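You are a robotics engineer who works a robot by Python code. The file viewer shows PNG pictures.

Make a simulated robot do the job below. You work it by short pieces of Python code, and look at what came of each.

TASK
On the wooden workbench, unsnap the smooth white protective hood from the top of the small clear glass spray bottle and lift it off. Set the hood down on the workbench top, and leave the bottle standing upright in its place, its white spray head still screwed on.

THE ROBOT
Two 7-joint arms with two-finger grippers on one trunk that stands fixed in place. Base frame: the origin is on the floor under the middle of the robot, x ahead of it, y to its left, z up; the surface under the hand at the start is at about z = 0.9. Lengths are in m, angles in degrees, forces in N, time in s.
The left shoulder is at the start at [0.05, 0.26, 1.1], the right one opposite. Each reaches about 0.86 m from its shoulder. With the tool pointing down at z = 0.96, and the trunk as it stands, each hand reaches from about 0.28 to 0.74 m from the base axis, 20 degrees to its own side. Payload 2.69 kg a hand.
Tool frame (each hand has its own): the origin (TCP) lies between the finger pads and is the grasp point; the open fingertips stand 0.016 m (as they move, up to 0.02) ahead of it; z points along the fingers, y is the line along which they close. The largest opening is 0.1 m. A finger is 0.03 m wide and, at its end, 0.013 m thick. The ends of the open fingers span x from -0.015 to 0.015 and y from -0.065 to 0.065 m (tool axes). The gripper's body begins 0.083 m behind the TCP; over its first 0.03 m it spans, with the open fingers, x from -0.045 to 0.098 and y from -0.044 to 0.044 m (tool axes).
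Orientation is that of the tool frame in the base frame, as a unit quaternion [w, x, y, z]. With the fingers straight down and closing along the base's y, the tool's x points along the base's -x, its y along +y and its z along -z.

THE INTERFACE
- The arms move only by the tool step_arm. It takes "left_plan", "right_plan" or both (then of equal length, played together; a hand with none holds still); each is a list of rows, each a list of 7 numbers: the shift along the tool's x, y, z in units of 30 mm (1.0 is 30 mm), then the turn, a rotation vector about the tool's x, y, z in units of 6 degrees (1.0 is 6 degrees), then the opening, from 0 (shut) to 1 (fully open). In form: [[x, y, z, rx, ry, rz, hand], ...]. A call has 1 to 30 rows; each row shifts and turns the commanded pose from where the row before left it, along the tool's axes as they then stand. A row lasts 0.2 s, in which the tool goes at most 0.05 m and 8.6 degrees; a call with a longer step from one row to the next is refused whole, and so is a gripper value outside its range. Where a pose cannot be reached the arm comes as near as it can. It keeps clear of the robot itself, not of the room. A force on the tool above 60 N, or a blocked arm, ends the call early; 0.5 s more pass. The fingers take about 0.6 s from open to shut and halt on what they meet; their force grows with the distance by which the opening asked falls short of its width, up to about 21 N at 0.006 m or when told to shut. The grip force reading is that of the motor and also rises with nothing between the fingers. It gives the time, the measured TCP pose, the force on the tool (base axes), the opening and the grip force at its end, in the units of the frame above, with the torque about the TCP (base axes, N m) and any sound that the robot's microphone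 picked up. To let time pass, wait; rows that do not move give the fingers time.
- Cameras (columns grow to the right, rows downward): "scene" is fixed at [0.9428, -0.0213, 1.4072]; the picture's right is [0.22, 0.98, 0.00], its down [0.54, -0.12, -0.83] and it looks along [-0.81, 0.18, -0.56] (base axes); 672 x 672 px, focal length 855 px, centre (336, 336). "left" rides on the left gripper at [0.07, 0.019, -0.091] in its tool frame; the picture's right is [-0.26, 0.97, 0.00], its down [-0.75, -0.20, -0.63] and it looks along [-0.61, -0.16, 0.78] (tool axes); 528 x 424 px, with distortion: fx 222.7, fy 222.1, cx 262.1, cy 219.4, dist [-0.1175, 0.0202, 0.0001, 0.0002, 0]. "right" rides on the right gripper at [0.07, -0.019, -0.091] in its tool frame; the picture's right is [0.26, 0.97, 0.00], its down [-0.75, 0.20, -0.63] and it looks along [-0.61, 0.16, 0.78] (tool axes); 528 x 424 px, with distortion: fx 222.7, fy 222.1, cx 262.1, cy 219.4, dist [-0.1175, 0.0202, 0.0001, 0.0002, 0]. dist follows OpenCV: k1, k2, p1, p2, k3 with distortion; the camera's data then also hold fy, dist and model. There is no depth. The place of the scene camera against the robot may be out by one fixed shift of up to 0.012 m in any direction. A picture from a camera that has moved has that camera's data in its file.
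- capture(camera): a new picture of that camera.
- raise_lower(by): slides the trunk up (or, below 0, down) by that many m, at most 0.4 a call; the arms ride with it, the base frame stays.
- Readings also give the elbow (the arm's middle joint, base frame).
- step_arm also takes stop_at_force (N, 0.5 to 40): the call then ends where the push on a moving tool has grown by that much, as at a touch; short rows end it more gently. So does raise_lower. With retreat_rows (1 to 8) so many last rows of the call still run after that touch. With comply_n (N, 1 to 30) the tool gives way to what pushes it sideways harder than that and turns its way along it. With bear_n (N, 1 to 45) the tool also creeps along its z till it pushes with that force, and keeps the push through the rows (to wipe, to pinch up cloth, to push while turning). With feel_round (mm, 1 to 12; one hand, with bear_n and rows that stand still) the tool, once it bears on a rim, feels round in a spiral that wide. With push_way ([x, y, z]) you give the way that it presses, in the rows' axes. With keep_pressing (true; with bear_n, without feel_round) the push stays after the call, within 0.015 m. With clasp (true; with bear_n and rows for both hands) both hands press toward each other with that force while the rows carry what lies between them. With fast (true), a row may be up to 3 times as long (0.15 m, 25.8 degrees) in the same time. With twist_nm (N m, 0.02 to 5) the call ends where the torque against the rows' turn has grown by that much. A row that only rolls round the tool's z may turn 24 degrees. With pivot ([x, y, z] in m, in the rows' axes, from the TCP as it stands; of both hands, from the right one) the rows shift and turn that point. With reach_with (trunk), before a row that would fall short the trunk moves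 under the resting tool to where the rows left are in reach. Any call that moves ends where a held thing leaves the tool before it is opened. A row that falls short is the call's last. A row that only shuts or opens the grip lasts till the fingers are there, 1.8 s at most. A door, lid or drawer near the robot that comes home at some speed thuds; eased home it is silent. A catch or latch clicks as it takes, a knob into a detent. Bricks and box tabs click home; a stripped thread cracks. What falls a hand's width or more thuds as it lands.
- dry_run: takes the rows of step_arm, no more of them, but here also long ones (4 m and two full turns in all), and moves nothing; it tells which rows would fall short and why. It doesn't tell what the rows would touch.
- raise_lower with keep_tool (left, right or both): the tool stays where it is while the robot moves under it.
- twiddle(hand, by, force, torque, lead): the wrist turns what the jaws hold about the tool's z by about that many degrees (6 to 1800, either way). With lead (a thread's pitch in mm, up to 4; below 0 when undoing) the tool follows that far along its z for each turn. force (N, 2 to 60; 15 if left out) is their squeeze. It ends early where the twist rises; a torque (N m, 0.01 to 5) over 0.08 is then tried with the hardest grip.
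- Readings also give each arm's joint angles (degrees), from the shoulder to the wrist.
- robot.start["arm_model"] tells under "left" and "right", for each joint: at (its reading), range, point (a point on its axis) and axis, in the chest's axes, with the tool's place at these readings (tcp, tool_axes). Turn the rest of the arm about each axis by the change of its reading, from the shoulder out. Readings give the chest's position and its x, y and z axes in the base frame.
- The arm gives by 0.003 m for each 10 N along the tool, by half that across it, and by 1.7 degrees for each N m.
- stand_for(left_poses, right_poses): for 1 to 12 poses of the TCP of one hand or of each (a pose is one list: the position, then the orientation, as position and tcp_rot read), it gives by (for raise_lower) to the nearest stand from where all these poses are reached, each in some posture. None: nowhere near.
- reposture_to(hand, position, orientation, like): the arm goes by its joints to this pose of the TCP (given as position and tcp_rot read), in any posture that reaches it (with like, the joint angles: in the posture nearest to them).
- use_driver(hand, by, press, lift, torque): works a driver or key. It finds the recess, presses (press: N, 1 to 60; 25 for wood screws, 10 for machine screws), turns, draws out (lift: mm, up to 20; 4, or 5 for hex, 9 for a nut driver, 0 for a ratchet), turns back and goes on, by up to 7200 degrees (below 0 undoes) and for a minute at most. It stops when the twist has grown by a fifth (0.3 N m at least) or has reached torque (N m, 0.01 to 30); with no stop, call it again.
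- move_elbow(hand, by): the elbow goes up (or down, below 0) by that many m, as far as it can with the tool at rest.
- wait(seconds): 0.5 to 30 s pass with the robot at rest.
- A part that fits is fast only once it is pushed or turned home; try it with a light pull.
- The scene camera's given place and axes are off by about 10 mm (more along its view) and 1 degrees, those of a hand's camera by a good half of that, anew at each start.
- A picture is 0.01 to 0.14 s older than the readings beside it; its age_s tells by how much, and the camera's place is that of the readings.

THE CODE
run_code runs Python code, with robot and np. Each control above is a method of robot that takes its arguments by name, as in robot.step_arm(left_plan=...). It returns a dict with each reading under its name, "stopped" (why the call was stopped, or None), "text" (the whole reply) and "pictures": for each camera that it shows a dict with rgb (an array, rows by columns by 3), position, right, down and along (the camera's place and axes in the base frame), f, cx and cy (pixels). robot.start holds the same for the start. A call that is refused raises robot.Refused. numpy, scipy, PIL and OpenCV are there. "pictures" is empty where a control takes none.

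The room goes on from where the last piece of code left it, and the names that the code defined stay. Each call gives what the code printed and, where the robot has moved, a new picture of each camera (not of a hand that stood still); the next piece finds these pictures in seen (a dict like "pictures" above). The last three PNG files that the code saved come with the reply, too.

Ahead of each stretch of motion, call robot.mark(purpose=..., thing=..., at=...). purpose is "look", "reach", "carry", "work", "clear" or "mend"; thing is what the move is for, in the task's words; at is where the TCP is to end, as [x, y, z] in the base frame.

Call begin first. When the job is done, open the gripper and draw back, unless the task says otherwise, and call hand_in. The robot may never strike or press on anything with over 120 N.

Request:
begin()

```text
The code runs in /workdir/runs/start0.
clock: 0.0
left_position: [0.521, 0.2593, 1.1178]
left_tcp_rot: [0.0, -0.001, 1.0, -0.001]
left_ft_force: [0.3, 0.2, -0.4]
left_ft_torque: [0.02, 0.03, 0.01]
left_grip_width: 0.0999
left_grasp_force: 0.1
left_joint angles: [107.2, 39.0, -77.2, 80.8, -79.6, 115.2, -134.2]
left_elbow: [0.3064, 0.457, 1.1854]
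right_position: [0.5058, -0.0904, 1.1411]
right_tcp_rot: [0.0, 0.0, 1.0, 0.001]
right_ft_force: [0.0, -0.1, 0.5]
right_ft_torque: [-0.01, 0.0, -0.03]
right_grip_width: 0.1001
right_grasp_force: 0.1
right_joint angles: [111.0, 17.2, -78.1, 73.5, -74.7, 112.4, -118.5]
right_elbow: [0.3472, -0.3404, 1.2199]
trunk travel left (down, up): [-0.158, 0.164]
chest position: [0.0005, 0.0007, 1.101]
chest axes: [[1.0, 0.0, 0.0], [0.0, 1.0, 0.0], [0.0, 0.0, 1.0]]
at 0 s; pictures: scene, right, left
```

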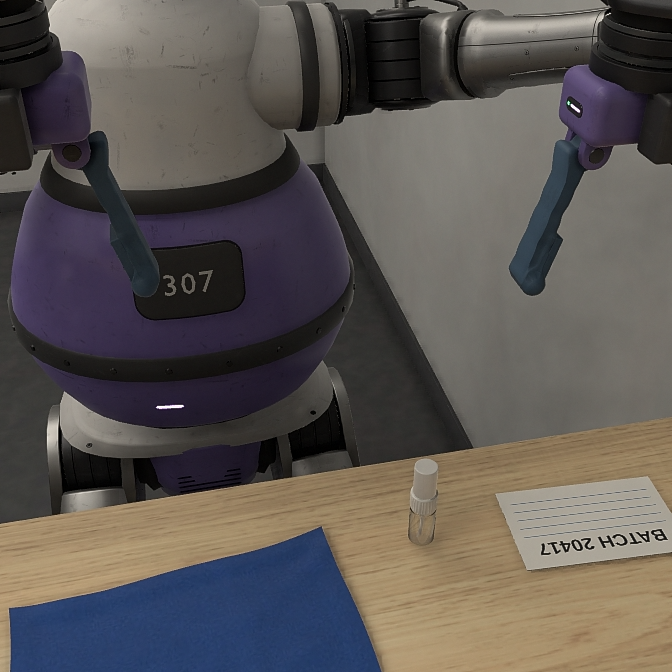

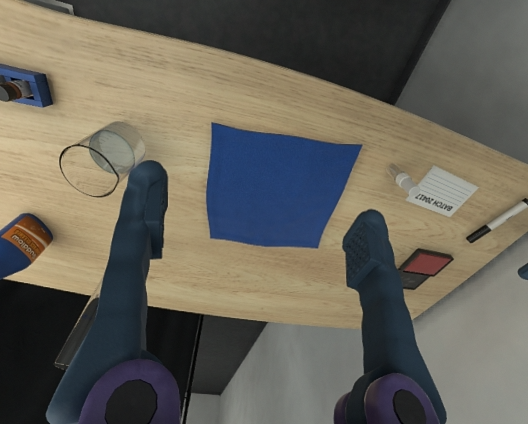

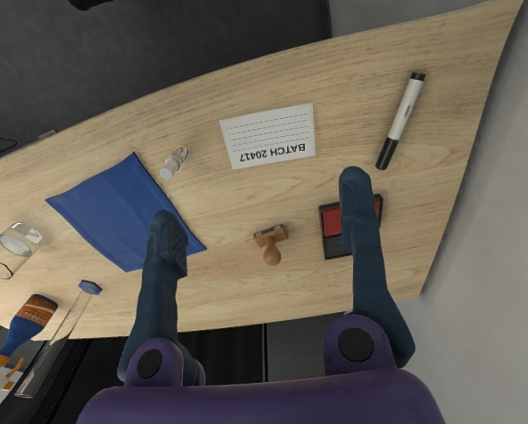

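```python
from PIL import Image
import cv2
S=robot.start
print(S.keys())
for k,p in S['pictures'].items():
    print(k,{a:b for a,b in p.items() if a!='rgb'})
print(S['arm_model'])
def crop(p,box,s,name):
    im=Image.fromarray(np.asarray(p['rgb']).astype(np.uint8)).crop(box)
    im=im.resize((im.width*s,im.height*s),Image.BICUBIC); im.save(name)
crop(S['pictures']['scene'],(383,445,463,555),8,'a.png')
crop(S['pictures']['left'],(145,135,205,195),12,'b.png')
crop(S['pictures']['right'],(375,150,435,210),12,'c.png')
```

```text
dict_keys(['stopped', 'text', 'clock', 'left_position', 'left_tcp_rot', 'left_ft_force', 'left_ft_torque', 'left_grip_width', 'left_grasp_force', 'left_joint angles', 'left_elbow', 'right_position', 'right_tcp_rot', 'right_ft_force', 'right_ft_torque', 'right_grip_width', 'right_grasp_force', 'right_joint angles', 'right_elbow', 'trunk travel left (down, up)', 'chest position', 'chest axes', 'pictures', 'arm_model'])
scene {'position': array([ 0.9428, -0.0213,  1.4072]), 'right': array([0.2181, 0.9759, 0.    ]), 'down': array([ 0.5449, -0.1218, -0.8296]), 'along': array([-0.8096,  0.181 , -0.5583]), 'f': 854.9, 'cx': 336.0, 'cy': 336.0, 'age_s': 0.094}
right {'position': array([ 0.4356, -0.1103,  1.2327]), 'right': array([-2.579e-01,  9.662e-01, -4.000e-04]), 'down': array([0.7501, 0.2005, 0.6302]), 'along': array([ 0.6089,  0.1622, -0.7765]), 'f': 222.7, 'cx': 262.1, 'cy': 219.4, 'fy': 222.1, 'dist': array([-1.175e-01,  2.020e-02,  1.000e-04,  2.000e-04,  0.000e+00]), 'model': 'radial', 'age_s': 0.079}
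left {'position': array([0.4513, 0.2786, 1.2101]), 'right': array([ 2.584e-01,  9.661e-01, -8.000e-04]), 'down': array([ 0.7502, -0.2001,  0.6301]), 'along': array([ 0.6085, -0.1634, -0.7765]), 'f': 222.7, 'cx': 262.1, 'cy': 219.4, 'fy': 222.1, 'dist': array([-1.175e-01,  2.020e-02,  1.000e-04,  2.000e-04,  0.000e+00]), 'model': 'radial', 'age_s': 0.08}
{'left': {'at': [107.18, 39.0, -77.16, 80.81, -79.56, 115.16, -134.25], 'range': [[-66.0, 170.0], [-23.0, 147.0], [-147.0, 147.0], [2.0, 144.0], [-164.0, 164.0], [-115.0, 115.0], [-172.0, 172.0]], 'point': [[0.05, 0.1914, 0.0], [0.05, 0.26, 0.0], [0.1235, 0.3223, 0.0227], [0.3054, 0.4525, 0.0836], [0.3832, 0.401, 0.1304], [0.5208, 0.2601, 0.2229], [0.5208, 0.2601, 0.1679]], 'axis': [[0.0, -1.0, 0.0], [-0.2954, 0.0, 0.9554], [-0.7425, -0.6293, -0.2295], [0.4216, -0.1727, -0.8902], [-0.6324, 0.6475, -0.4252], [0.7155, 0.6987, -0.0003], [0.0002, 0.0002, 1.0]], 'slides': [False, False, False, False, False, False, False], 'tcp': [0.5208, 0.2601, 0.0179], 'tool_axes': [[-1.0, -0.0012, 0.0002], [-0.0012, 1.0, -0.0002], [-0.0002, -0.0002, -1.0]]}, 'right': {'at': [110.96, 17.25, -78.1, 73.54, -74.71, 112.4, -118.54], 'range': [[-66.0, 170.0], [-23.0, 147.0], [-147.0, 147.0], [2.0, 144.0], [-164.0, 164.0], [-115.0, 115.0], [-172.0, 172.0]], 'point': [[0.05, -0.1914, 0.0], [0.05, -0.26, 0.0], [0.1383, -0.2894, 0.0338], [0.3482, -0.3392, 0.1187], [0.4095, -0.267, 0.1626], [0.5056, -0.0902, 0.2455], [0.5056, -0.0902, 0.1905]], 'axis': [[0.0, -1.0, 0.0], [0.3578, 0.0, -0.9338], [0.8918, -0.2965, 0.3417], [-0.4072, -0.1969, 0.8919], [0.4418, 0.8122, 0.381], [-0.8785, 0.4777, 0.0002], [-0.0002, 0.0, -1.0]], 'slides': [False, False, False, False, False, False, False], 'tcp': [0.5056, -0.0902, 0.0405], 'tool_axes': [[-1.0, 0.0, 0.0002], [0.0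, 1.0, 0.0], [-0.0002, 0.0, -1.0]]}}
at 0 s; pictures: a.png, b.png, c.png
```

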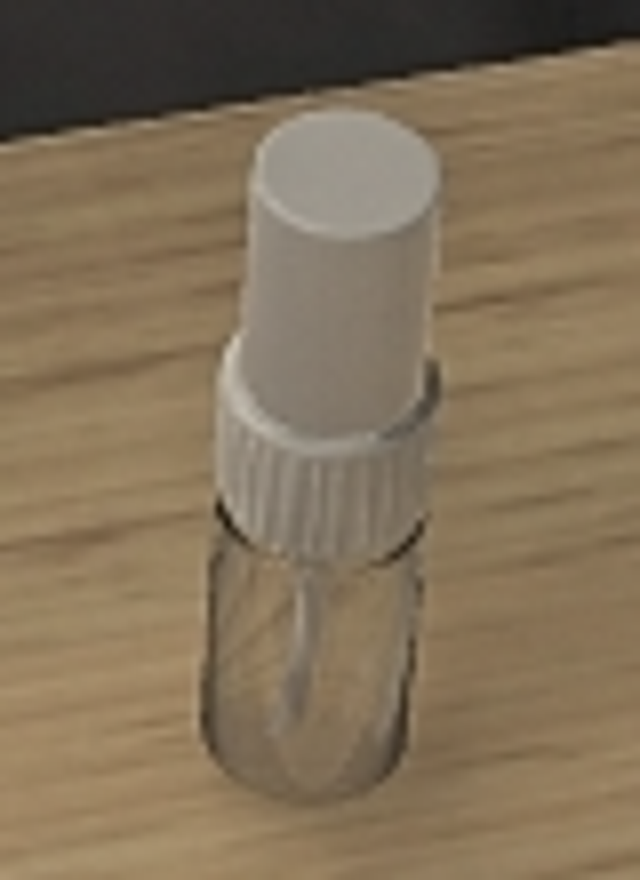

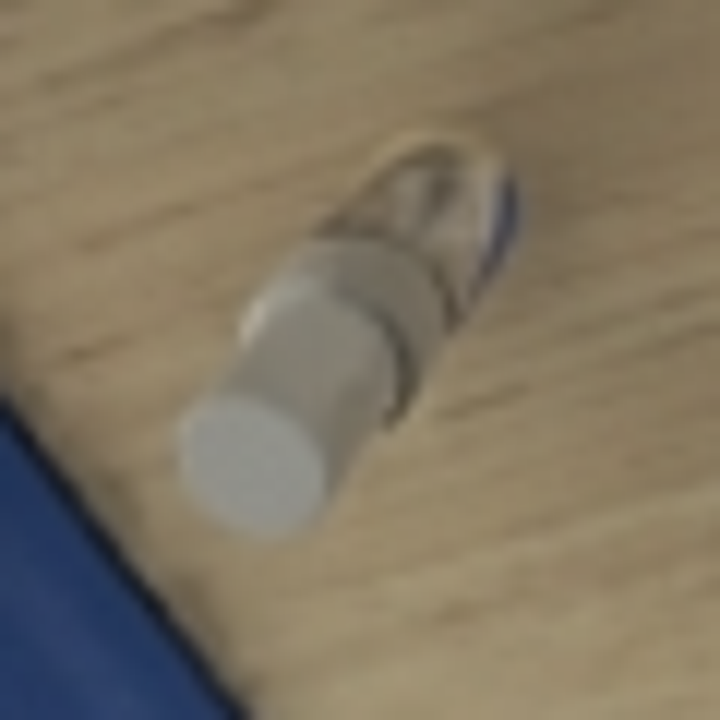

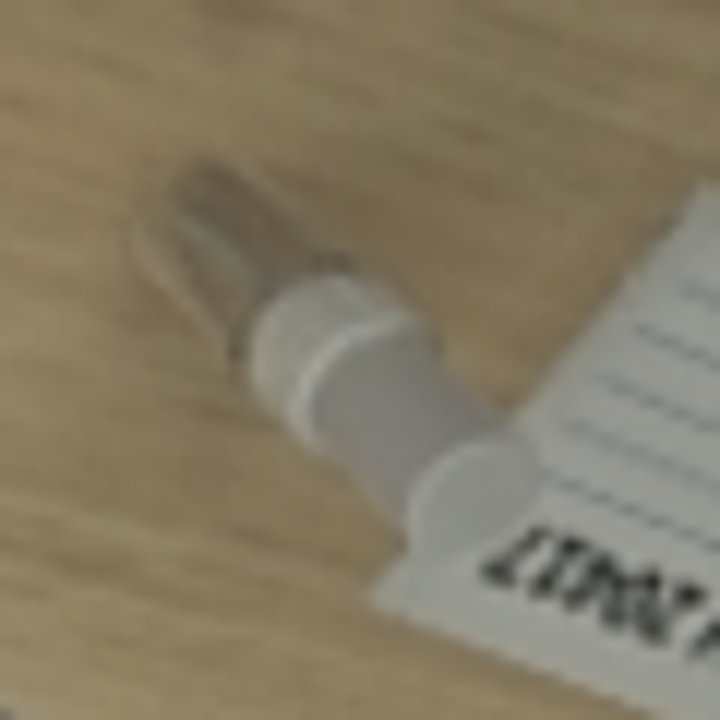

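```python
from scipy.spatial.transform import Rotation as Rot, Slerp
np.set_printoptions(precision=4,suppress=True)
def KD(p):
    K=np.array([[p['f'],0,p['cx']],[0,p.get('fy',p['f']),p['cy']],[0,0,1.]])
    return K,np.array(p.get('dist',np.zeros(5)),float)
def ray(p,uv):
    K,D=KD(p)
    n=cv2.undistortPointsIter(np.array([[uv]],float),K,D,None,None,(cv2.TERM_CRITERIA_COUNT|cv2.TERM_CRITERIA_EPS,100,1e-9))[0,0]
    d=n[0]*np.array(p['right'])+n[1]*np.array(p['down'])+np.array(p['along'])
    return np.array(p['position']),d/np.linalg.norm(d)
def proj(p,X):
    K,D=KD(p)
    R=np.array([p['right'],p['down'],p['along']])
    Xc=(np.atleast_2d(X)-p['position'])@R.T
    return cv2.projectPoints(Xc,np.zeros(3),np.zeros(3),K,D)[0][:,0]
def tri(rays):
    A=np.zeros((3,3));b=np.zeros(3)
    for o,d in rays:
        M=np.eye(3)-np.outer(d,d);A+=M;b+=M@o
    X=np.linalg.solve(A,b)
    return X,[round(float(np.linalg.norm(np.cross(X-o,d))),4) for o,d in rays]
def onz(p,uv,z):
    o,d=ray(p,uv);return o+d*(z-o[2])/d[2]
P=S['pictures']
top={'scene':(383+346/8-.5,445+172/8-.5),'left':(145+253/12-.5,135+468/12-.5),'right':(375+475/12-.5,150+500/12-.5)}
print('top',tri([ray(P[k],v) for k,v in top.items()]))
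print('top LR',tri([ray(P[k],top[k]) for k in ['left','right']]))
bot={'scene':(383+305/8-.5,445+725/8-.5),'left':(145+445/12-.5,135+205/12-.5),'right':(375+195/12-.5,150+220/12-.5)}
print('bot',tri([ray(P[k],v) for k,v in bot.items()]))
print('bot LR',tri([ray(P[k],bot[k]) for k in ['left','right']]))
crop(P['left'],(100,80,340,280),4,'a.png')
crop(P['right'],(300,110,528,290),4,'b.png')
crop(P['scene'],(300,420,672,672),3,'c.png')
```

```text
top (array([0.5272, 0.1375, 0.989 ]), [0.0101, 0.0085, 0.0086])
top LR (array([0.5337, 0.1381, 0.9772]), [0.0028, 0.0028])
bot (array([0.5275, 0.1359, 0.9208]), [0.0096, 0.0087, 0.0096])
bot LR (array([0.5341, 0.1356, 0.9061]), [0.0035, 0.0035])
at 0 s; pictures: a.png, b.png, c.png
```

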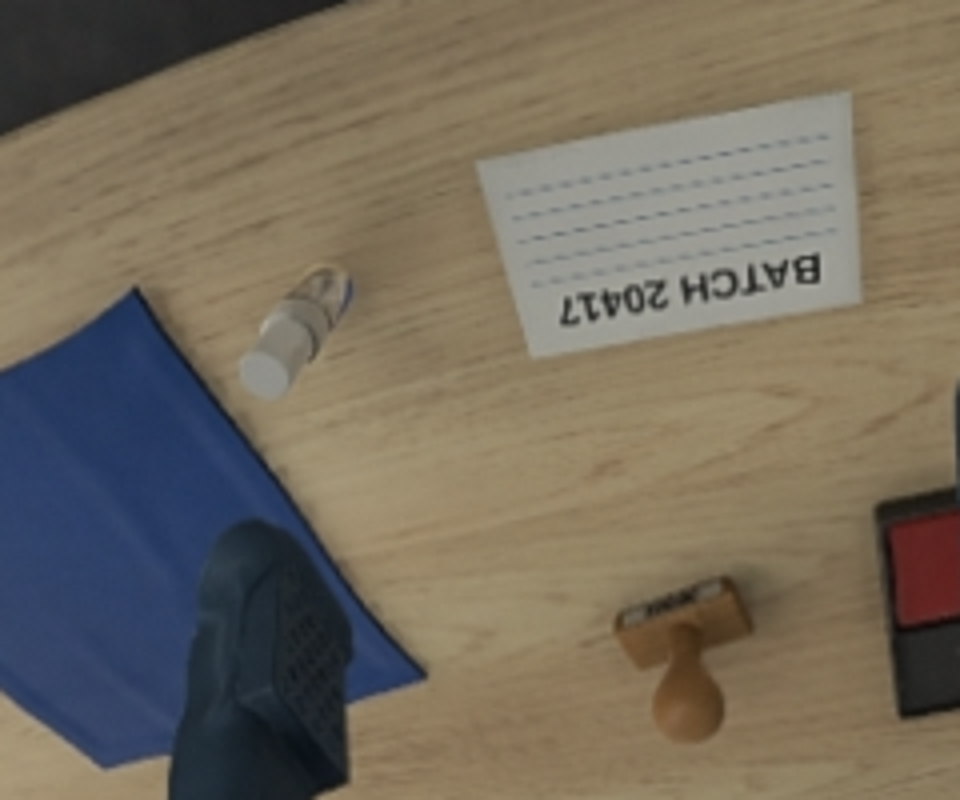

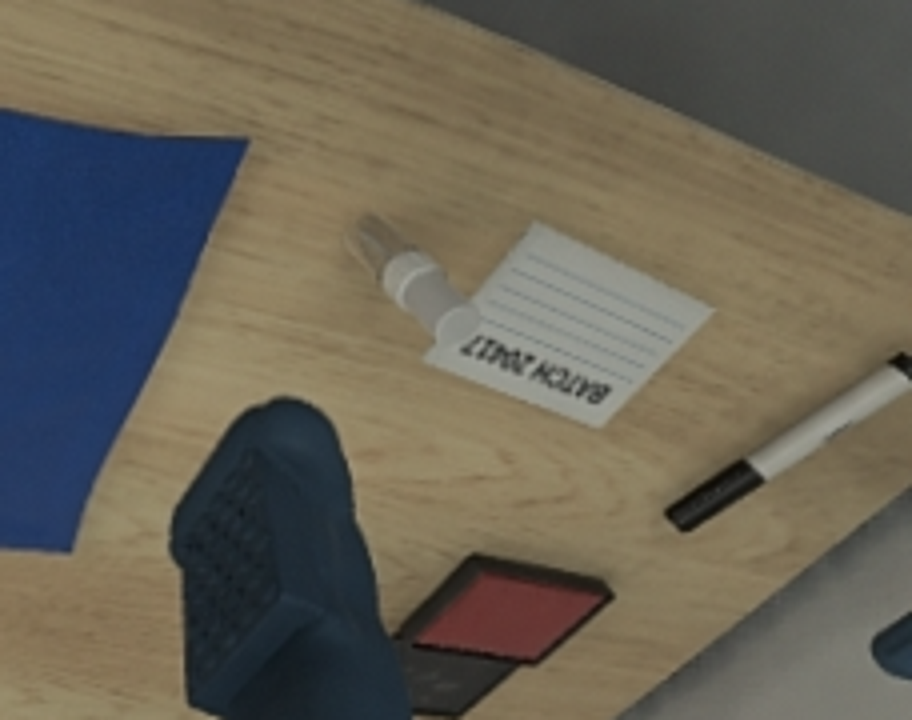

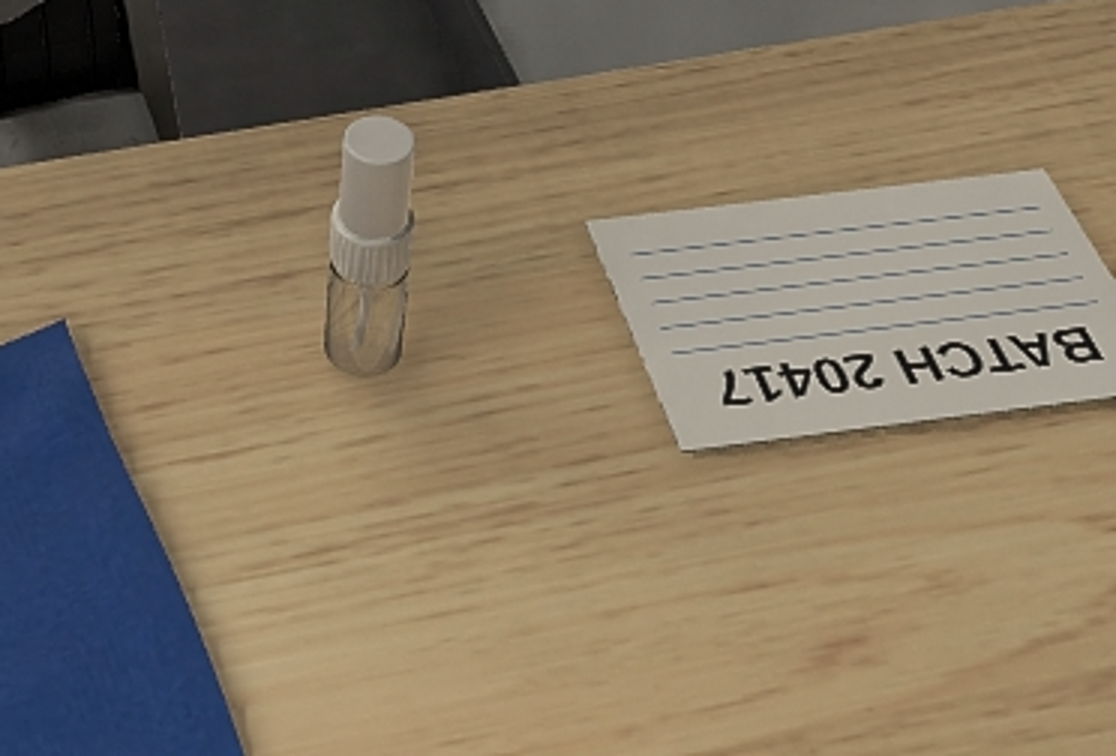

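```python
def avg(cam,n=6):
    ps=[robot.capture(camera=cam)['pictures'][cam] for _ in range(n)]
    p=dict(ps[-1]); p['rgb']=np.mean([np.asarray(q['rgb'],float) for q in ps],0); return p
P0={k:avg(k,3) for k in ['scene','left','right']}
crop(P0['scene'],(480,0,672,310),4,'a.png')
crop(P0['scene'],(0,0,192,310),4,'b.png')
crop(P0['left'],(90,140,450,424),3,'c.png')
```

```text
at 0 s; pictures: a.png, b.png, c.png
```

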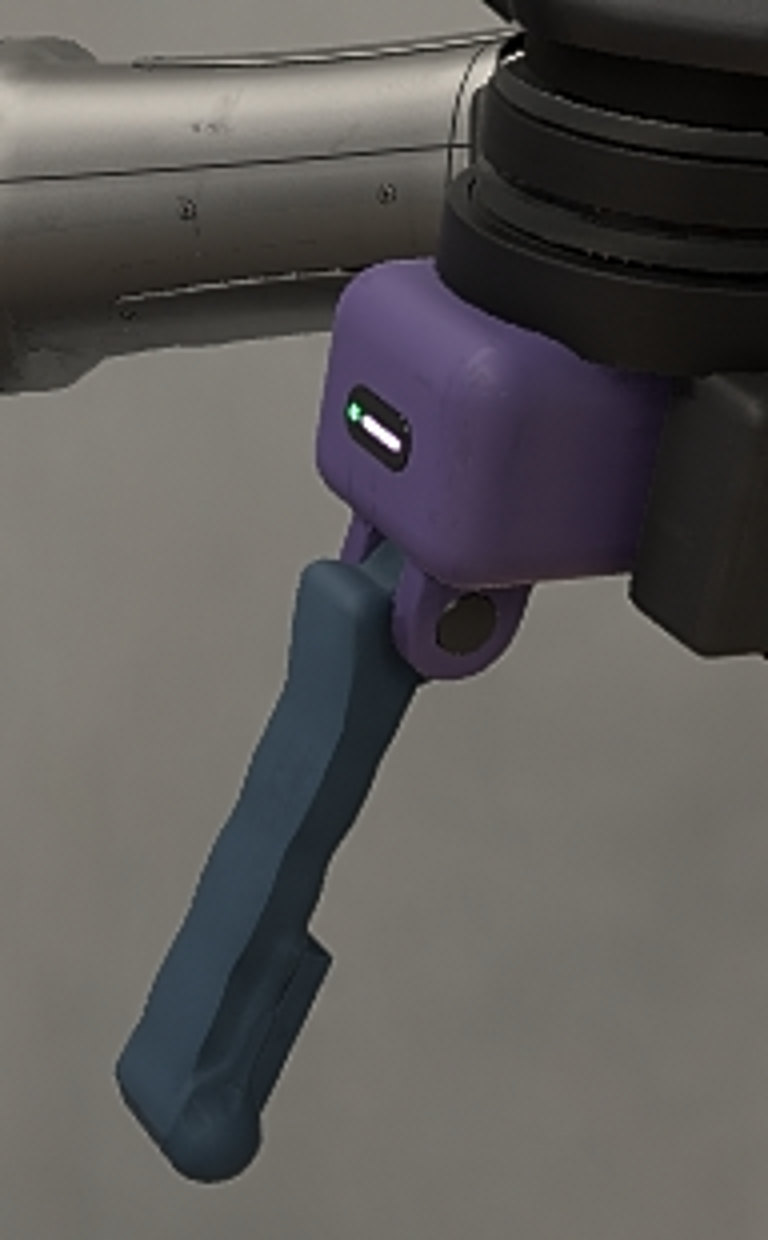

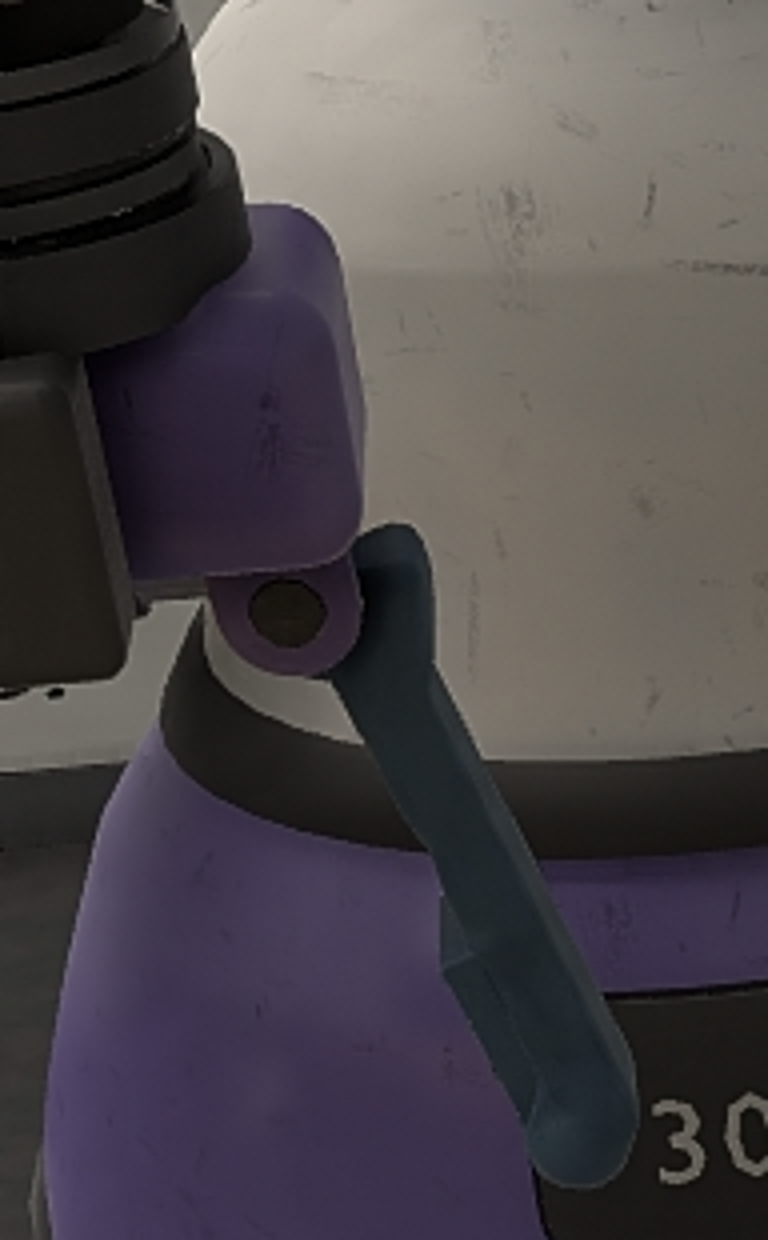

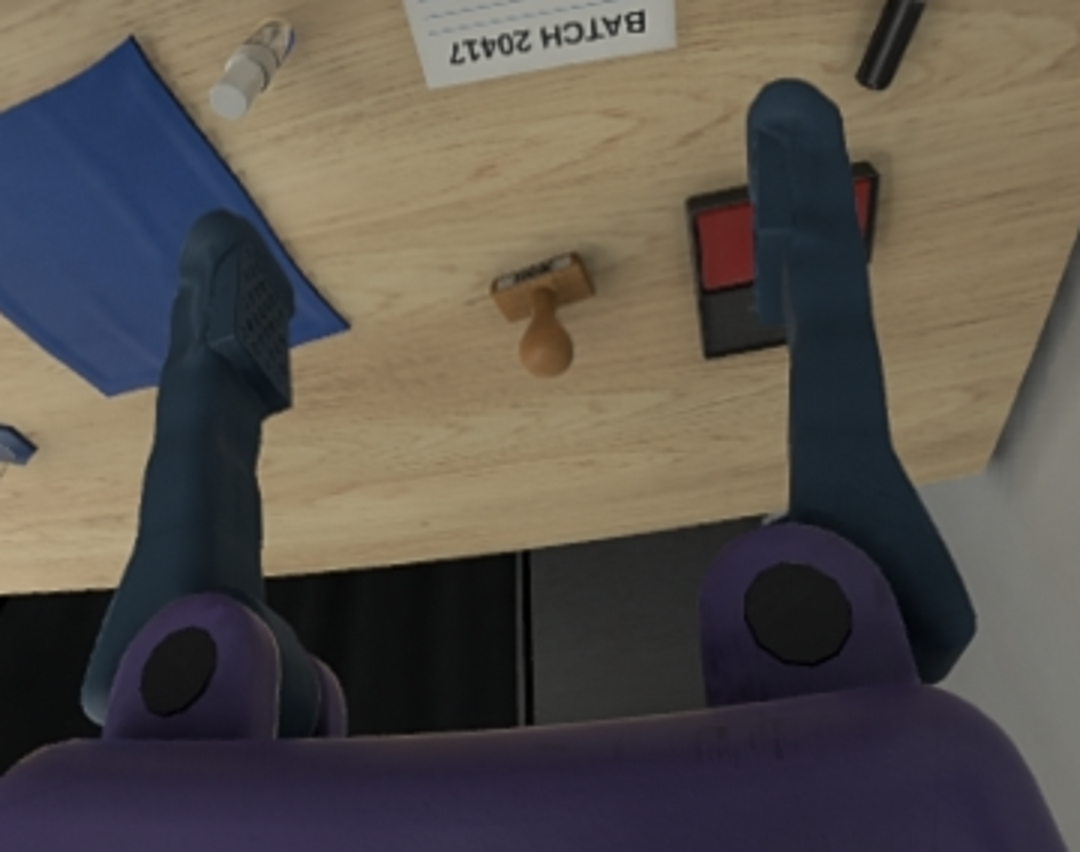

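```python
def cropg(p,box,s,name=None,g=0.55,grid=10):
    a=np.asarray(p['rgb'],float)/255
    a=(a**g*255).astype(np.uint8)
    im=Image.fromarray(a).crop(box); im=im.resize((im.width*s,im.height*s),Image.BICUBIC)
    if name: im.save(name)
    return im
def side(ims,name):
    W=sum(i.width for i in ims);H=max(i.height for i in ims)
    o=Image.new('RGB',(W,H));x=0
    for i in ims:o.paste(i,(x,0));x+=i.width
    o.save(name)
side([cropg(P0['left'],(110,155,210,395),5),cropg(P0['left'],(315,155,415,395),5)],'a.png')
side([cropg(P0['right'],(80,150,180,424),4),cropg(P0['right'],(335,150,455,424),4)],'b.png')
```

```text
at 0 s; pictures: a.png, b.png
```

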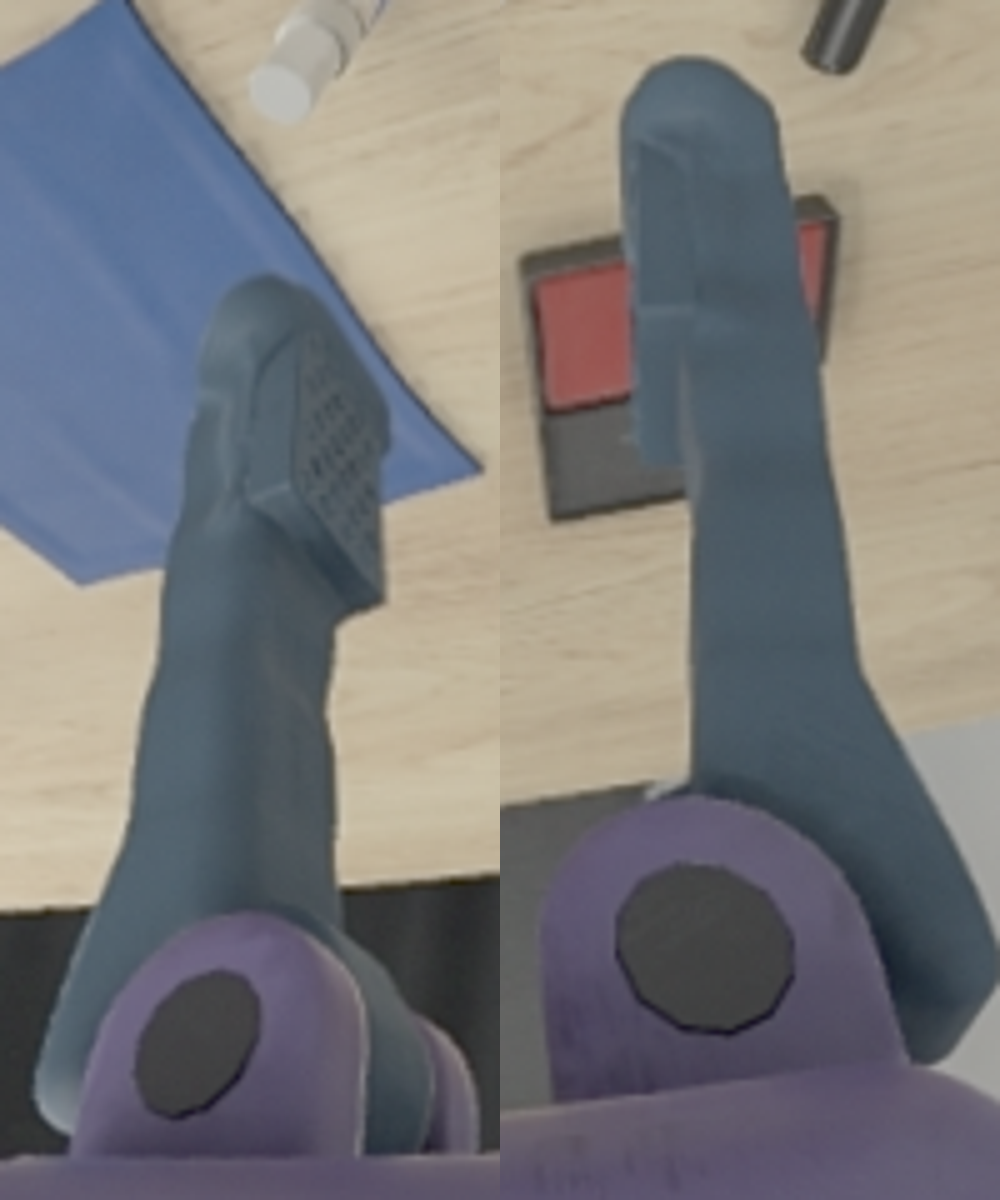

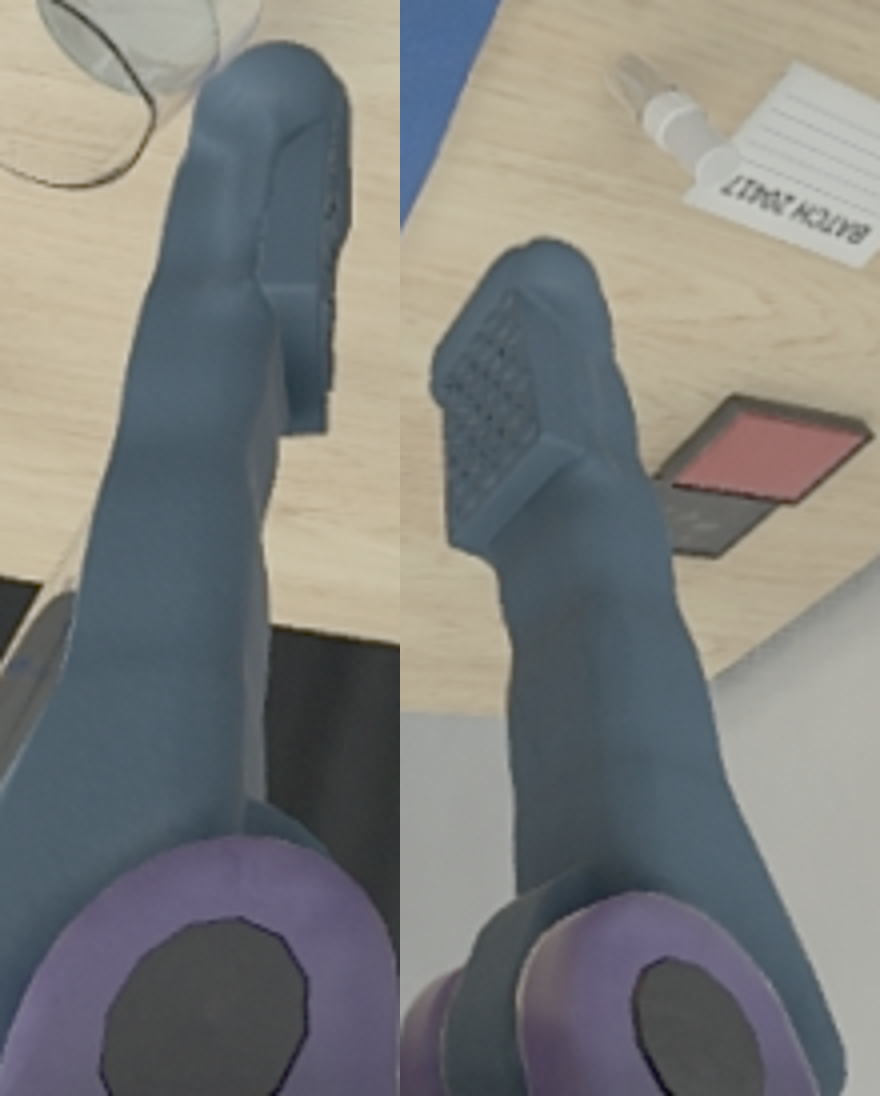

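```python
from scipy.optimize import least_squares
def qR(q): return Rot.from_quat([q[1],q[2],q[3],q[0]]).as_matrix()
def Rq(R):
    q=Rot.from_matrix(R).as_quat(); return [float(q[3]),float(q[0]),float(q[1]),float(q[2])]
def pose(r,h): return np.array(r[h+'_position'],float),qR(r[h+'_tcp_rot'])
def corr(p,d):
    q=dict(p); R=np.array([p['right'],p['down'],p['along']]).T
    q['position']=np.array(p['position'])+R@d[:3]
    R2=R@Rot.from_rotvec(d[3:6]).as_matrix()
    q['right'],q['down'],q['along']=R2.T
    return q
OBS=[] # (cam, pic, kind, data, uv, sigma)
def add(cam,pic,kind,data,uv,s=0.7): OBS.append((cam,{k:v for k,v in pic.items() if k!='rgb'},kind,data,np.array(uv)-.5,s))
L0,R0=pose(S,'left'),pose(S,'right')
for n,sx,sy,uv,s in [('pin',1,-1,(110+198/5,155+1044/5),1),('pad',1,-1,(110+294/5,155+484/5),1),('pad',-1,-1,(110+384/5,155+602/5),1),('tip',1,-1,(110+266/5,155+335/5),2),
   ('pin',1,1,(315+205/5,155+948/5),1),('pad',1,1,(315+138/5,155+308/5),1),('pad',-1,1,(315+140/5,155+462/5),1),('tip',1,1,(315+193/5,155+128/5),2)]:
    add('left',P0['left'],'f',(n,sx,sy,L0),uv,s)
for n,sx,sy,uv,s in [('pin',1,-1,(80+205/4,150+1025/4),2),('pad',1,-1,(80+320/4,150+287/4),1),('pad',-1,-1,(80+327/4,150+433/4),1),('tip',1,-1,(80+272/4,150+108/4),2),
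   ('pin',1,1,(335+299/4,150+1040/4),2),('pad',1,1,(335+141/4,150+434/4),1),('pad',-1,1,(335+49/4,150+545/4),1),('tip',1,1,(335+148/4,150+295/4),2)]:
    add('right',P0['right'],'f',(n,sx,sy,R0),uv,s)
for n,sx,sy,T,uv,s in [('pin',-1,-1,L0,(480+466/4,623/4),1.2),('pad',-1,-1,L0,(480+331/4,960/4),1.2),('tip',-1,-1,L0,(480+212/4,1132/4),2),
   ('pin',-1,1,R0,(287/4,613/4),1.2),('pad',-1,1,R0,(443/4,967/4),1.2),('pad',1,1,R0,(441/4,897/4),1.5),('tip',-1,1,R0,(583/4,1135/4),2)]:
    add('scene',P0['scene'],'f',(n,sx,sy,T),uv,s)
tabl={'scene':dict(TL=(300+587/3,420+221/3),TR=(300+1045/3,420+169/3),BL=(300+681/3,420+450/3),A=(300+65/3,420+320/3),B=(9.5,608)),
'left':dict(TL=(100+477/4,80+162/4),TR=(100+851/4,80+92/4),BL=(100+532/4,80+358/4),BR=(100+862/4,80+301/4),A=(100+136/4,80+287/4),B=(45.5,200),C=(100+427/4,80+677/4),D=(100+105/4,80+768/4)),
'right':dict(TL=(300+534/4,110+222/4),TR=(300+715/4,110+311/4),BL=(300+423/4,110+361/4),BR=(300+601/4,110+428/4),A=(300+250/4,110+139/4),B=(212,123),C=(300+72/4,110+552/4),D=(210,238))}
for c,d in tabl.items():
    for n,uv in d.items(): add(c,P0[c],'t',n,uv,0.5 if len(n)==2 else 1.0)
for c in top:
    add(c,P0[c],'b','top',np.array(top[c])+.5,0.5); add(c,P0[c],'b','bot',np.array(bot[c])+.5,1.2)
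names=['TL','TR','BL','BR','A','B','C','D']
CI={'scene':0,'left':6,'right':12}
x0=np.r_[np.zeros(18),0.015,0.027,-0.07, 0.012,0.04,-0.015, 0.0085,0.058,0.009, 0.9, 0.533,0.137,0.072, np.concatenate([onz(P0['left'],tabl['left'][n],0.9)[:2] for n in names])]
FI={'pin':18,'pad':21,'tip':24}
def pt(x,kind,data):
    if kind=='f':
        n,sx,sy,T=data; v=x[FI[n]:FI[n]+3]*[sx,sy,1]; return T[0]+T[1]@v
    if kind=='t':
        i=31+2*names.index(data); return np.r_[x[i:i+2],x[27]+0.001]
    if kind=='b':
        return np.r_[x[28:30],x[27]+(x[30] if data=='top' else 0.001)]
def res(x):
    r=[(proj(corr(p,x[CI[c]:CI[c]+6]),pt(x,k,d))[0]-uv)/s for c,p,k,d,uv,s in OBS]
    r.append(x[:18]/np.r_[.01,.01,.015,[.015]*3,.005,.005,.008,[.009]*3,.005,.005,.008,[.009]*3])
    r.append((x[24:27]-[0.0085,0.058,0.009])/0.001)
    r.append([(x[27]-0.9)/0.01])
    return np.concatenate(r)
def solve(x0):
    so=least_squares(res,x0,x_scale=0.01,loss='soft_l1',f_scale=2)
    sd=np.sqrt(np.diag(np.linalg.inv(so.jac.T@so.jac)))
    x=so.x
    print('cost',so.cost,len(so.fun));print(x[:18].reshape(3,6));print(x[18:27].reshape(3,3));print('tablez,bx,by,h',x[27:31],sd[27:31])
    return x
X=solve(x0)
print(dict(zip(names,X[31:].reshape(-1,2))))
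print(np.round(res(X),1))
```

```text
cost 13.602623860540703 122
[[ 0.0075  0.0148  0.0077 -0.0241 -0.0045  0.0016]
 [ 0.0015 -0.0038 -0.0092 -0.0012  0.0138  0.003 ]
 [-0.0013 -0.0043  0.0094 -0.0005  0.0063  0.0151]]
[[ 0.0115  0.0319 -0.0748]
 [ 0.0102  0.0429 -0.0211]
 [ 0.0086  0.0581  0.0087]]
tablez,bx,by,h [0.9001 0.5346 0.1389 0.0707] [0.0018 0.001  0.0005 0.0008]
{'TL': array([0.5073, 0.2085]), 'TR': array([0.5164, 0.3349]), 'BL': array([0.5826, 0.2032]), 'BR': array([0.5911, 0.3293]), 'A': array([0.5114, 0.0683]), 'B': array([ 0.5367, -0.1549]), 'C': array([0.7365, 0.0915]), 'D': array([ 0.7611, -0.1312])}
[-0.2  0.4 -0.2 -0.1  0.3  0.1  0.1  0.3 -0.2 -0.2 -0.3 -0.1  0.4 -0.2
  0.2 -0.5 -0.3 -0.5 -0.1  0.   0.2 -0.1  0.8  0.2 -0.3  0.2  0.2  0.4
  0.3 -0.2 -0.  -0.1  0.1  0.3  0.5  0.3 -0.4  0.4 -0.1 -0.6 -0.2 -0.1
  0.   0.2  0.  -0.3 -0.  -0.2  0.1  0.6 -0.2 -0.6  0.3  0.5  0.5  0.9
 -0.2  0.3 -0.2 -0.4  0.6  0.4  0.  -0.  -0.2 -0.6 -0.  -1.2 -0.   0.
 -0.2  0.1  0.3  0.2  0.3 -0.4 -0.6  0.6 -0.   0.  -0.2 -0.4 -0.7 -0.8
  0.   0.   0.1  0.1 -0.2 -0.1 -0.2 -0.9  0.4  0.3 -0.1  0.1 -0.2 -0.
  0.6  0.7  0.7  1.5  0.5 -1.6 -0.3  0.1  0.3 -0.8 -1.1 -0.1  1.5  0.3
 -0.3 -0.9  1.2 -0.1  0.7  1.7  0.1  0.1 -0.3  0. ]
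at 0 s; pictures: none, as the robot has not moved
```

```python
def C(cam,p): return corr(p,X[CI[cam]:CI[cam]+6])
sc=C('scene',P0['scene']); B=np.r_[X[28:30],X[27]]
def overlay(p,box,s,rings,name=None,g=0.8):
    im=np.array(cropg(p,box,s,g=g))
    for c,r in rings:
        t=np.linspace(0,2*np.pi,60); pts=np.array(c)+np.c_[r*np.cos(t),r*np.sin(t),0*t]
        uv=(proj(p,pts)+.5-box[:2])*s
        cv2.polylines(im,[uv.astype(np.int32)],False,(255,0,0),1)
    im=Image.fromarray(im)
    if name: im.save(name)
    return im
rings=[(B+[0,0,z],r) for z,r in [(0.001,0.0100),(0.032,0.0103),(0.045,0.0103),(0.045,0.0087),(0.0707,0.0085)]]
overlay(sc,(383,445,463,555),8,rings,'a.png')
lc=C('left',P0['left']); rc=C('right',P0['right'])
print('stamp',onz(lc,(270,237),0.91),'inkpad',onz(lc,(320,207),0.91),'edge',onz(sc,(400,459),0.9),onz(sc,(0,526),0.9),onz(sc,(660,421),0.9))
print('glass',onz(rc,(116,148),0.9),'wall',onz(lc,(418,296),0.9),onz(lc,(470,150),0.9))
AM=S['arm_model']; chest=np.array(S['chest position'])
def fk(h,q,full=False,dz=0):
    m=AM[h];R=np.eye(3);t=np.zeros(3);pts=[]
    for i in range(7):
        p=np.array(m['point'][i]);a=np.array(m['axis'][i]);a=a/np.linalg.norm(a)
        pts.append(R@p+t+chest+[0,0,dz])
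        Ri=Rot.from_rotvec(a*np.radians(q[i]-m['at'][i])).as_matrix()
        t=t+R@(p-Ri@p);R=R@Ri
    out=(R@np.array(m['tcp'])+t+chest+[0,0,dz],R@np.array(m['tool_axes']).T)
    return out+(np.array(pts),) if full else out
def Rdir(az,el,camup=True):
    az,el=np.radians([az,el]); z=np.array([np.cos(el)*np.cos(az),np.cos(el)*np.sin(az),-np.sin(el)])
    x=np.array([np.sin(el)*np.cos(az),np.sin(el)*np.sin(az),np.cos(el)])*(1 if camup else -1)
    return np.c_[x,np.cross(z,x),z]
def rows(T0,poses,grips):
    out=[];p,R=T0
    if np.isscalar(grips): grips=[grips]*len(poses)
    for (p1,R1),g in zip(poses,grips):
        out.append([*map(float,R.T@(p1-p)/0.03),*map(float,np.degrees(Rot.from_matrix(R.T@R1).as_rotvec())/6),float(g)]);p,R=p1,R1
    return out
def path(T0,T1,n,ctrl=None,ease=True,rend=1.0):
    rv=Rot.from_matrix(T0[1].T@T1[1]).as_rotvec();out=[]
    e=(lambda u:0.35*u+0.65*(3*u*u-2*u**3)) if ease else (lambda u:u)
    for i in range(1,n+1):
        s=e(i/n); sr=e(min(1,i/n/rend))
        p=T0[0]+(T1[0]-T0[0])*s if ctrl is None else (1-s)**2*T0[0]+2*s*(1-s)*np.array(ctrl)+s*s*T1[0]
        out.append((p,T0[1]@Rot.from_rotvec(rv*sr).as_matrix()))
    return out
for az in [45,60,75,90]:
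    T=(B+[0,0,0.022],Rdir(az,30))
    r=robot.dry_run(right_plan=rows(R0,path(R0,T,26),1)); print('R hold',az,r['text'])
for az in [-45,-60,-75,-90]:
    T=(B+[0,0,0.022],Rdir(az,30))
    r=robot.dry_run(left_plan=rows(L0,path(L0,T,26),1)); print('L hold',az,r['text'])
```

```text
stamp [0.7296 0.2269 0.91  ] inkpad [0.6835 0.3257 0.91  ] edge [0.4527 0.1466 0.9   ] [ 0.4565 -0.1689  0.9   ] [0.4565 0.3799 0.9   ]
glass [ 0.6072 -0.2958  0.9   ] wall [1.0833 0.5809 0.9   ] [0.6395 0.5827 0.9   ]
R hold 45 every row is in reach
R hold 60 every row is in reach
R hold 75 every row is in reach
R hold 90 every row is in reach
L hold -45 every row is in reach
L hold -60 every row is in reach
L hold -75 every row is in reach
L hold -90 every row is in reach
at 0 s; pictures: scene, a.png
```

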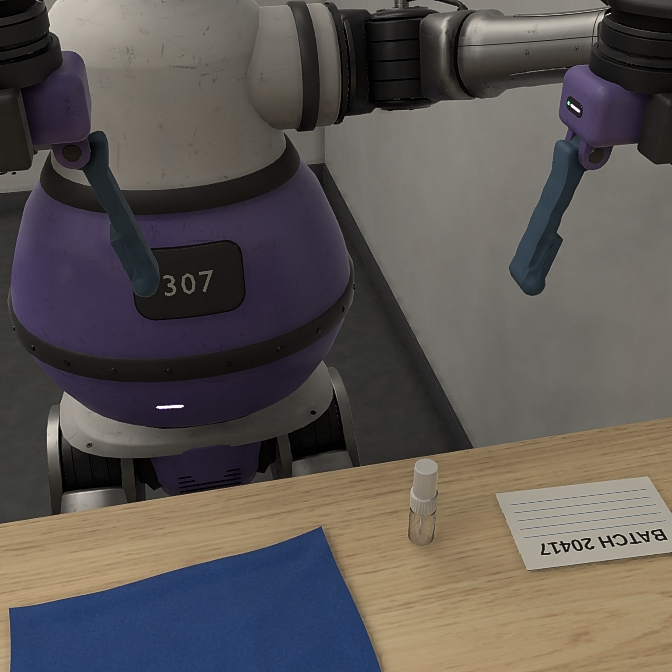

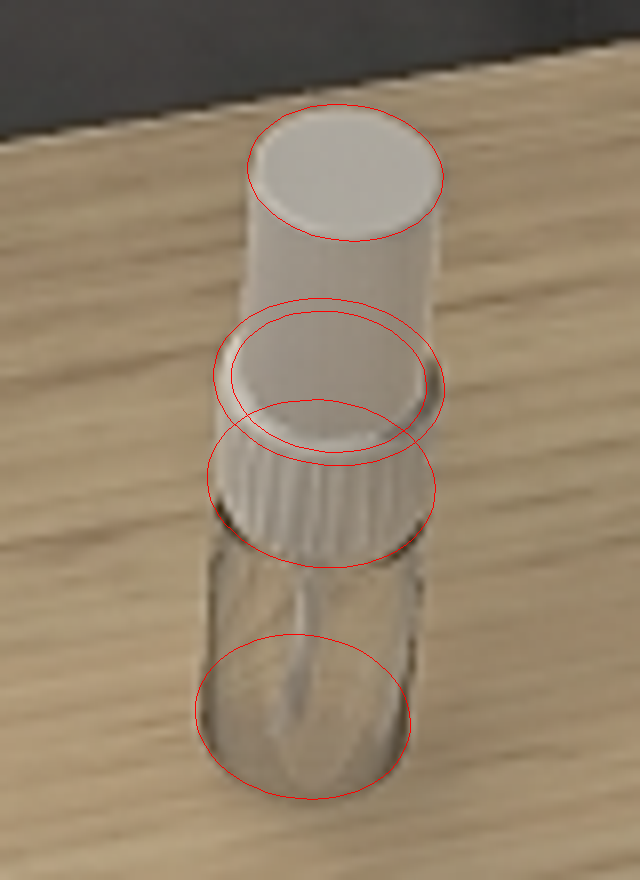

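```python
cropg(P0['scene'],(300,120,520,480),3,'a.png',g=0.6)
cropg(P0['left'],(280,0,528,424),2,'b.png',g=0.6)
for uv in [(455,450),(400,335),(326,190)]: print(onz(sc,uv,0.0))
print(onz(lc,(325,20),0.0),onz(rc,(392,100),0.0),onz(rc,(440,10),0.0))
RH=Rdir(75,25); RL=Rdir(-85,30)
TR=(B+[0,0,0.0245]-0.003*RH[:,2],RH); TL=(B+[0,0,0.067]-0.005*RL[:,2],RL)
r=robot.dry_run(right_plan=rows(R0,path(R0,TR,26),0.5),left_plan=rows(L0,path(L0,TL,26),0.5)); print(r)
```

```text
[-0.4536  0.5773  0.    ]
[-0.9363  0.5801  0.    ]
[-1.8937  0.5687  0.    ]
[0.3923 0.5923 0.    ] [0.4509 0.6126 0.    ] [ 0.0429  0.6205 -0.    ]
{'stopped': None, 'text': 'every row is in reach', 'every row is in reach': '', 'pictures': {}}
at 0 s; pictures: scene, a.png, b.png
```

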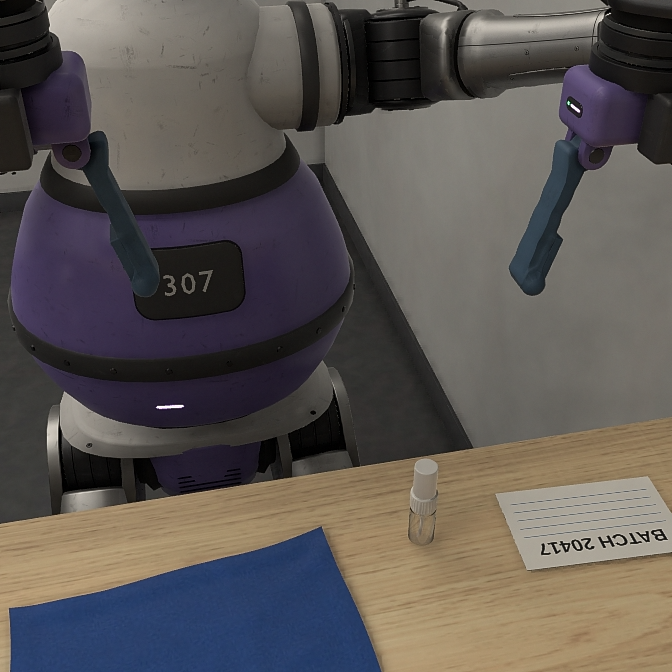

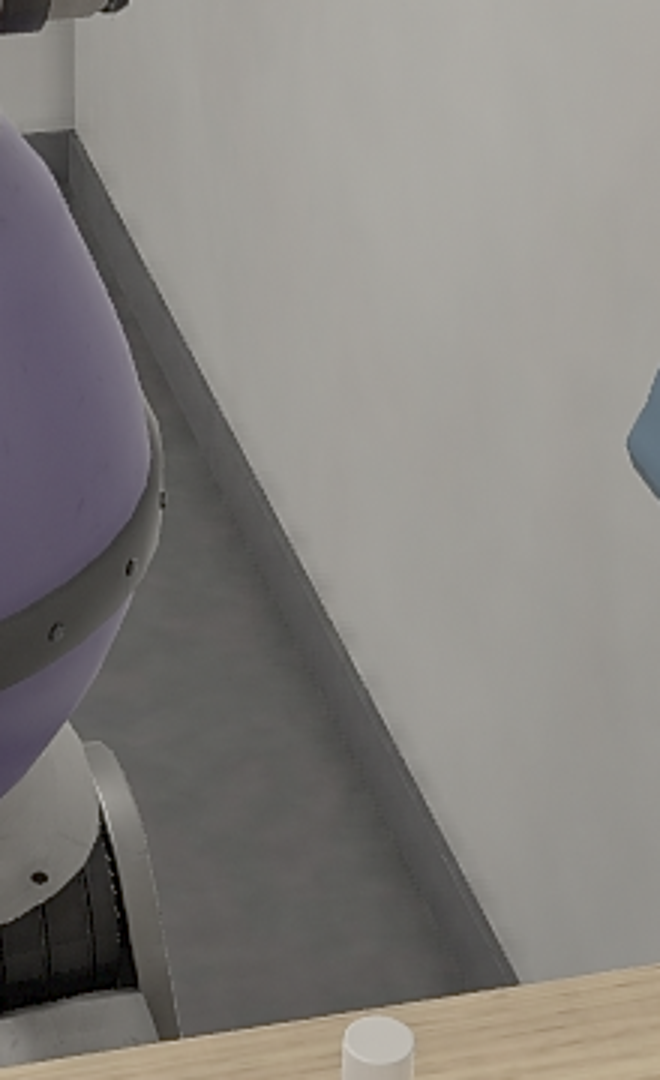

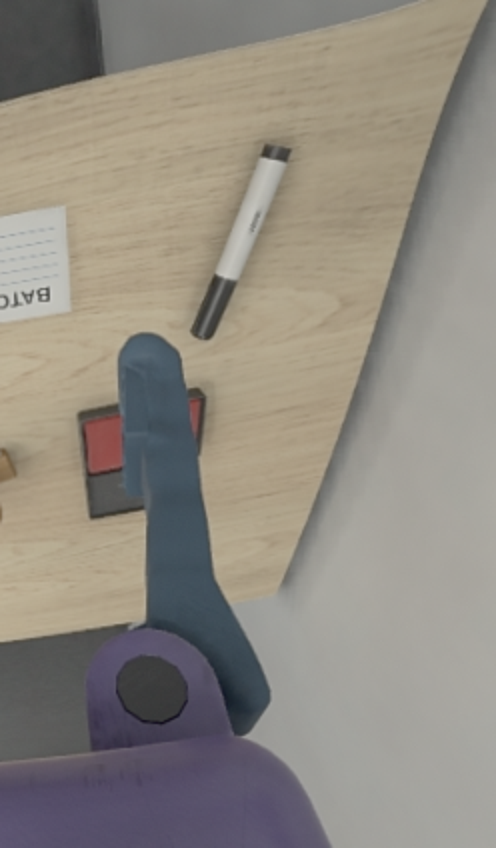

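```python
RH=Rdir(75,25); RL=Rdir(-90,35)
TR=(B+[0,0,0.0245]-0.003*RH[:,2],RH); TL=(B+[0,0,0.067]-0.005*RL[:,2],RL)
TRp=(TR[0]-0.055*RH[:,2],RH); TLp=(TL[0]+[0,0.04,0.04],RL)
n=22
pr=path(R0,TRp,n,ctrl=[0.51,0.02,1.03]); pl=path(L0,TLp,n)
for a,b in list(zip(pr,pl))[::3]: print(a[0],a[0]-0.205*a[1][:,2],b[0],b[0]-0.205*b[1][:,2])
g=np.r_[np.ones(8),np.linspace(0.95,0.5,10),[0.5]*4]
rr=rows(R0,pr,g); rl=rows(L0,pl,g)
print(np.max(np.linalg.norm(np.array(rr)[:,3:6],axis=1))*6, robot.dry_run(right_plan=rr,left_plan=rl)['text'])
robot.mark(purpose='reach',thing='small clear glass spray bottle',at=[float(v) for v in TRp[0]])
r1=robot.step_arm(right_plan=rr,left_plan=rl); print(r1['text'])
print(TRp[0],TLp[0])
```

```text
[ 0.506  -0.086   1.1367] [ 0.5091 -0.0907  1.3416] [0.5213 0.2578 1.1157] [0.5243 0.2613 1.3206]
[ 0.5069 -0.0645  1.1148] [ 0.5236 -0.0917  1.3173] [0.5226 0.2501 1.1048] [0.5393 0.2704 1.3081]
[ 0.5085 -0.0345  1.0839] [ 0.5376 -0.0971  1.277 ] [0.5246 0.2389 1.089 ] [0.5562 0.2864 1.2859]
[ 0.5108 -0.0015  1.0492] [ 0.5418 -0.1053  1.2232] [0.527  0.2257 1.0703] [0.5673 0.307  1.2542]
[0.5136 0.0302 1.015 ] [ 0.5318 -0.1108  1.1628] [0.5294 0.212  1.051 ] [0.5679 0.3272 1.2162]
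[0.5166 0.057  0.9851] [ 0.5111 -0.1087  1.1056] [0.5317 0.1993 1.033 ] [0.5586 0.3418 1.178 ]
[0.5193 0.0769 0.9623] [ 0.4884 -0.1001  1.0612] [0.5335 0.1892 1.0186] [0.5451 0.349  1.1465]
[0.521  0.0881 0.9491] [ 0.4729 -0.0913  1.0357] [0.5346 0.183  1.0099] [0.5346 0.3509 1.1275]
7.101952669338155 every row is in reach
clock: 5.0
left_position: [0.5337, 0.1838, 1.01]
left_tcp_rot: [-0.326, -0.627, 0.628, -0.326]
left_ft_force: [-0.1, 0.5, 0.1]
left_ft_torque: [0.03, -0.01, 0.01]
left_grip_width: 0.0502
left_grasp_force: 0.0
left_joint angles: [91.7, 54.2, -87.7, 88.5, -40.8, 64.9, -65.5]
left_elbow: [0.2631, 0.5167, 1.1057]
right_position: [0.5209, 0.0881, 0.9476]
right_tcp_rot: [-0.327, 0.669, 0.514, 0.425]
right_ft_force: [0.3, 0.3, 0.6]
right_ft_torque: [0.01, -0.03, 0.02]
right_grip_width: 0.05
right_grasp_force: 0.2
right_joint angles: [89.3, 25.5, -100.2, 97.2, -81.0, 15.0, -11.8]
right_elbow: [0.355, -0.3848, 1.0927]
left joints allow a turn about the tool's z of: [110.0, -270.0]
right joints allow a turn about the tool's z of: [320.0, -160.0]
trunk travel left (down, up): [-0.158, 0.164]
chest position: [0.0004, 0.0008, 1.1005]
chest axes: [[1.0, 0.0, 0.0001], [0.0, 1.0, -0.0001], [-0.0001, 0.0001, 1.0]]
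[0.521  0.0881 0.9491] [0.5346 0.183  1.0099]
at 5 s; pictures: scene, right, left
```

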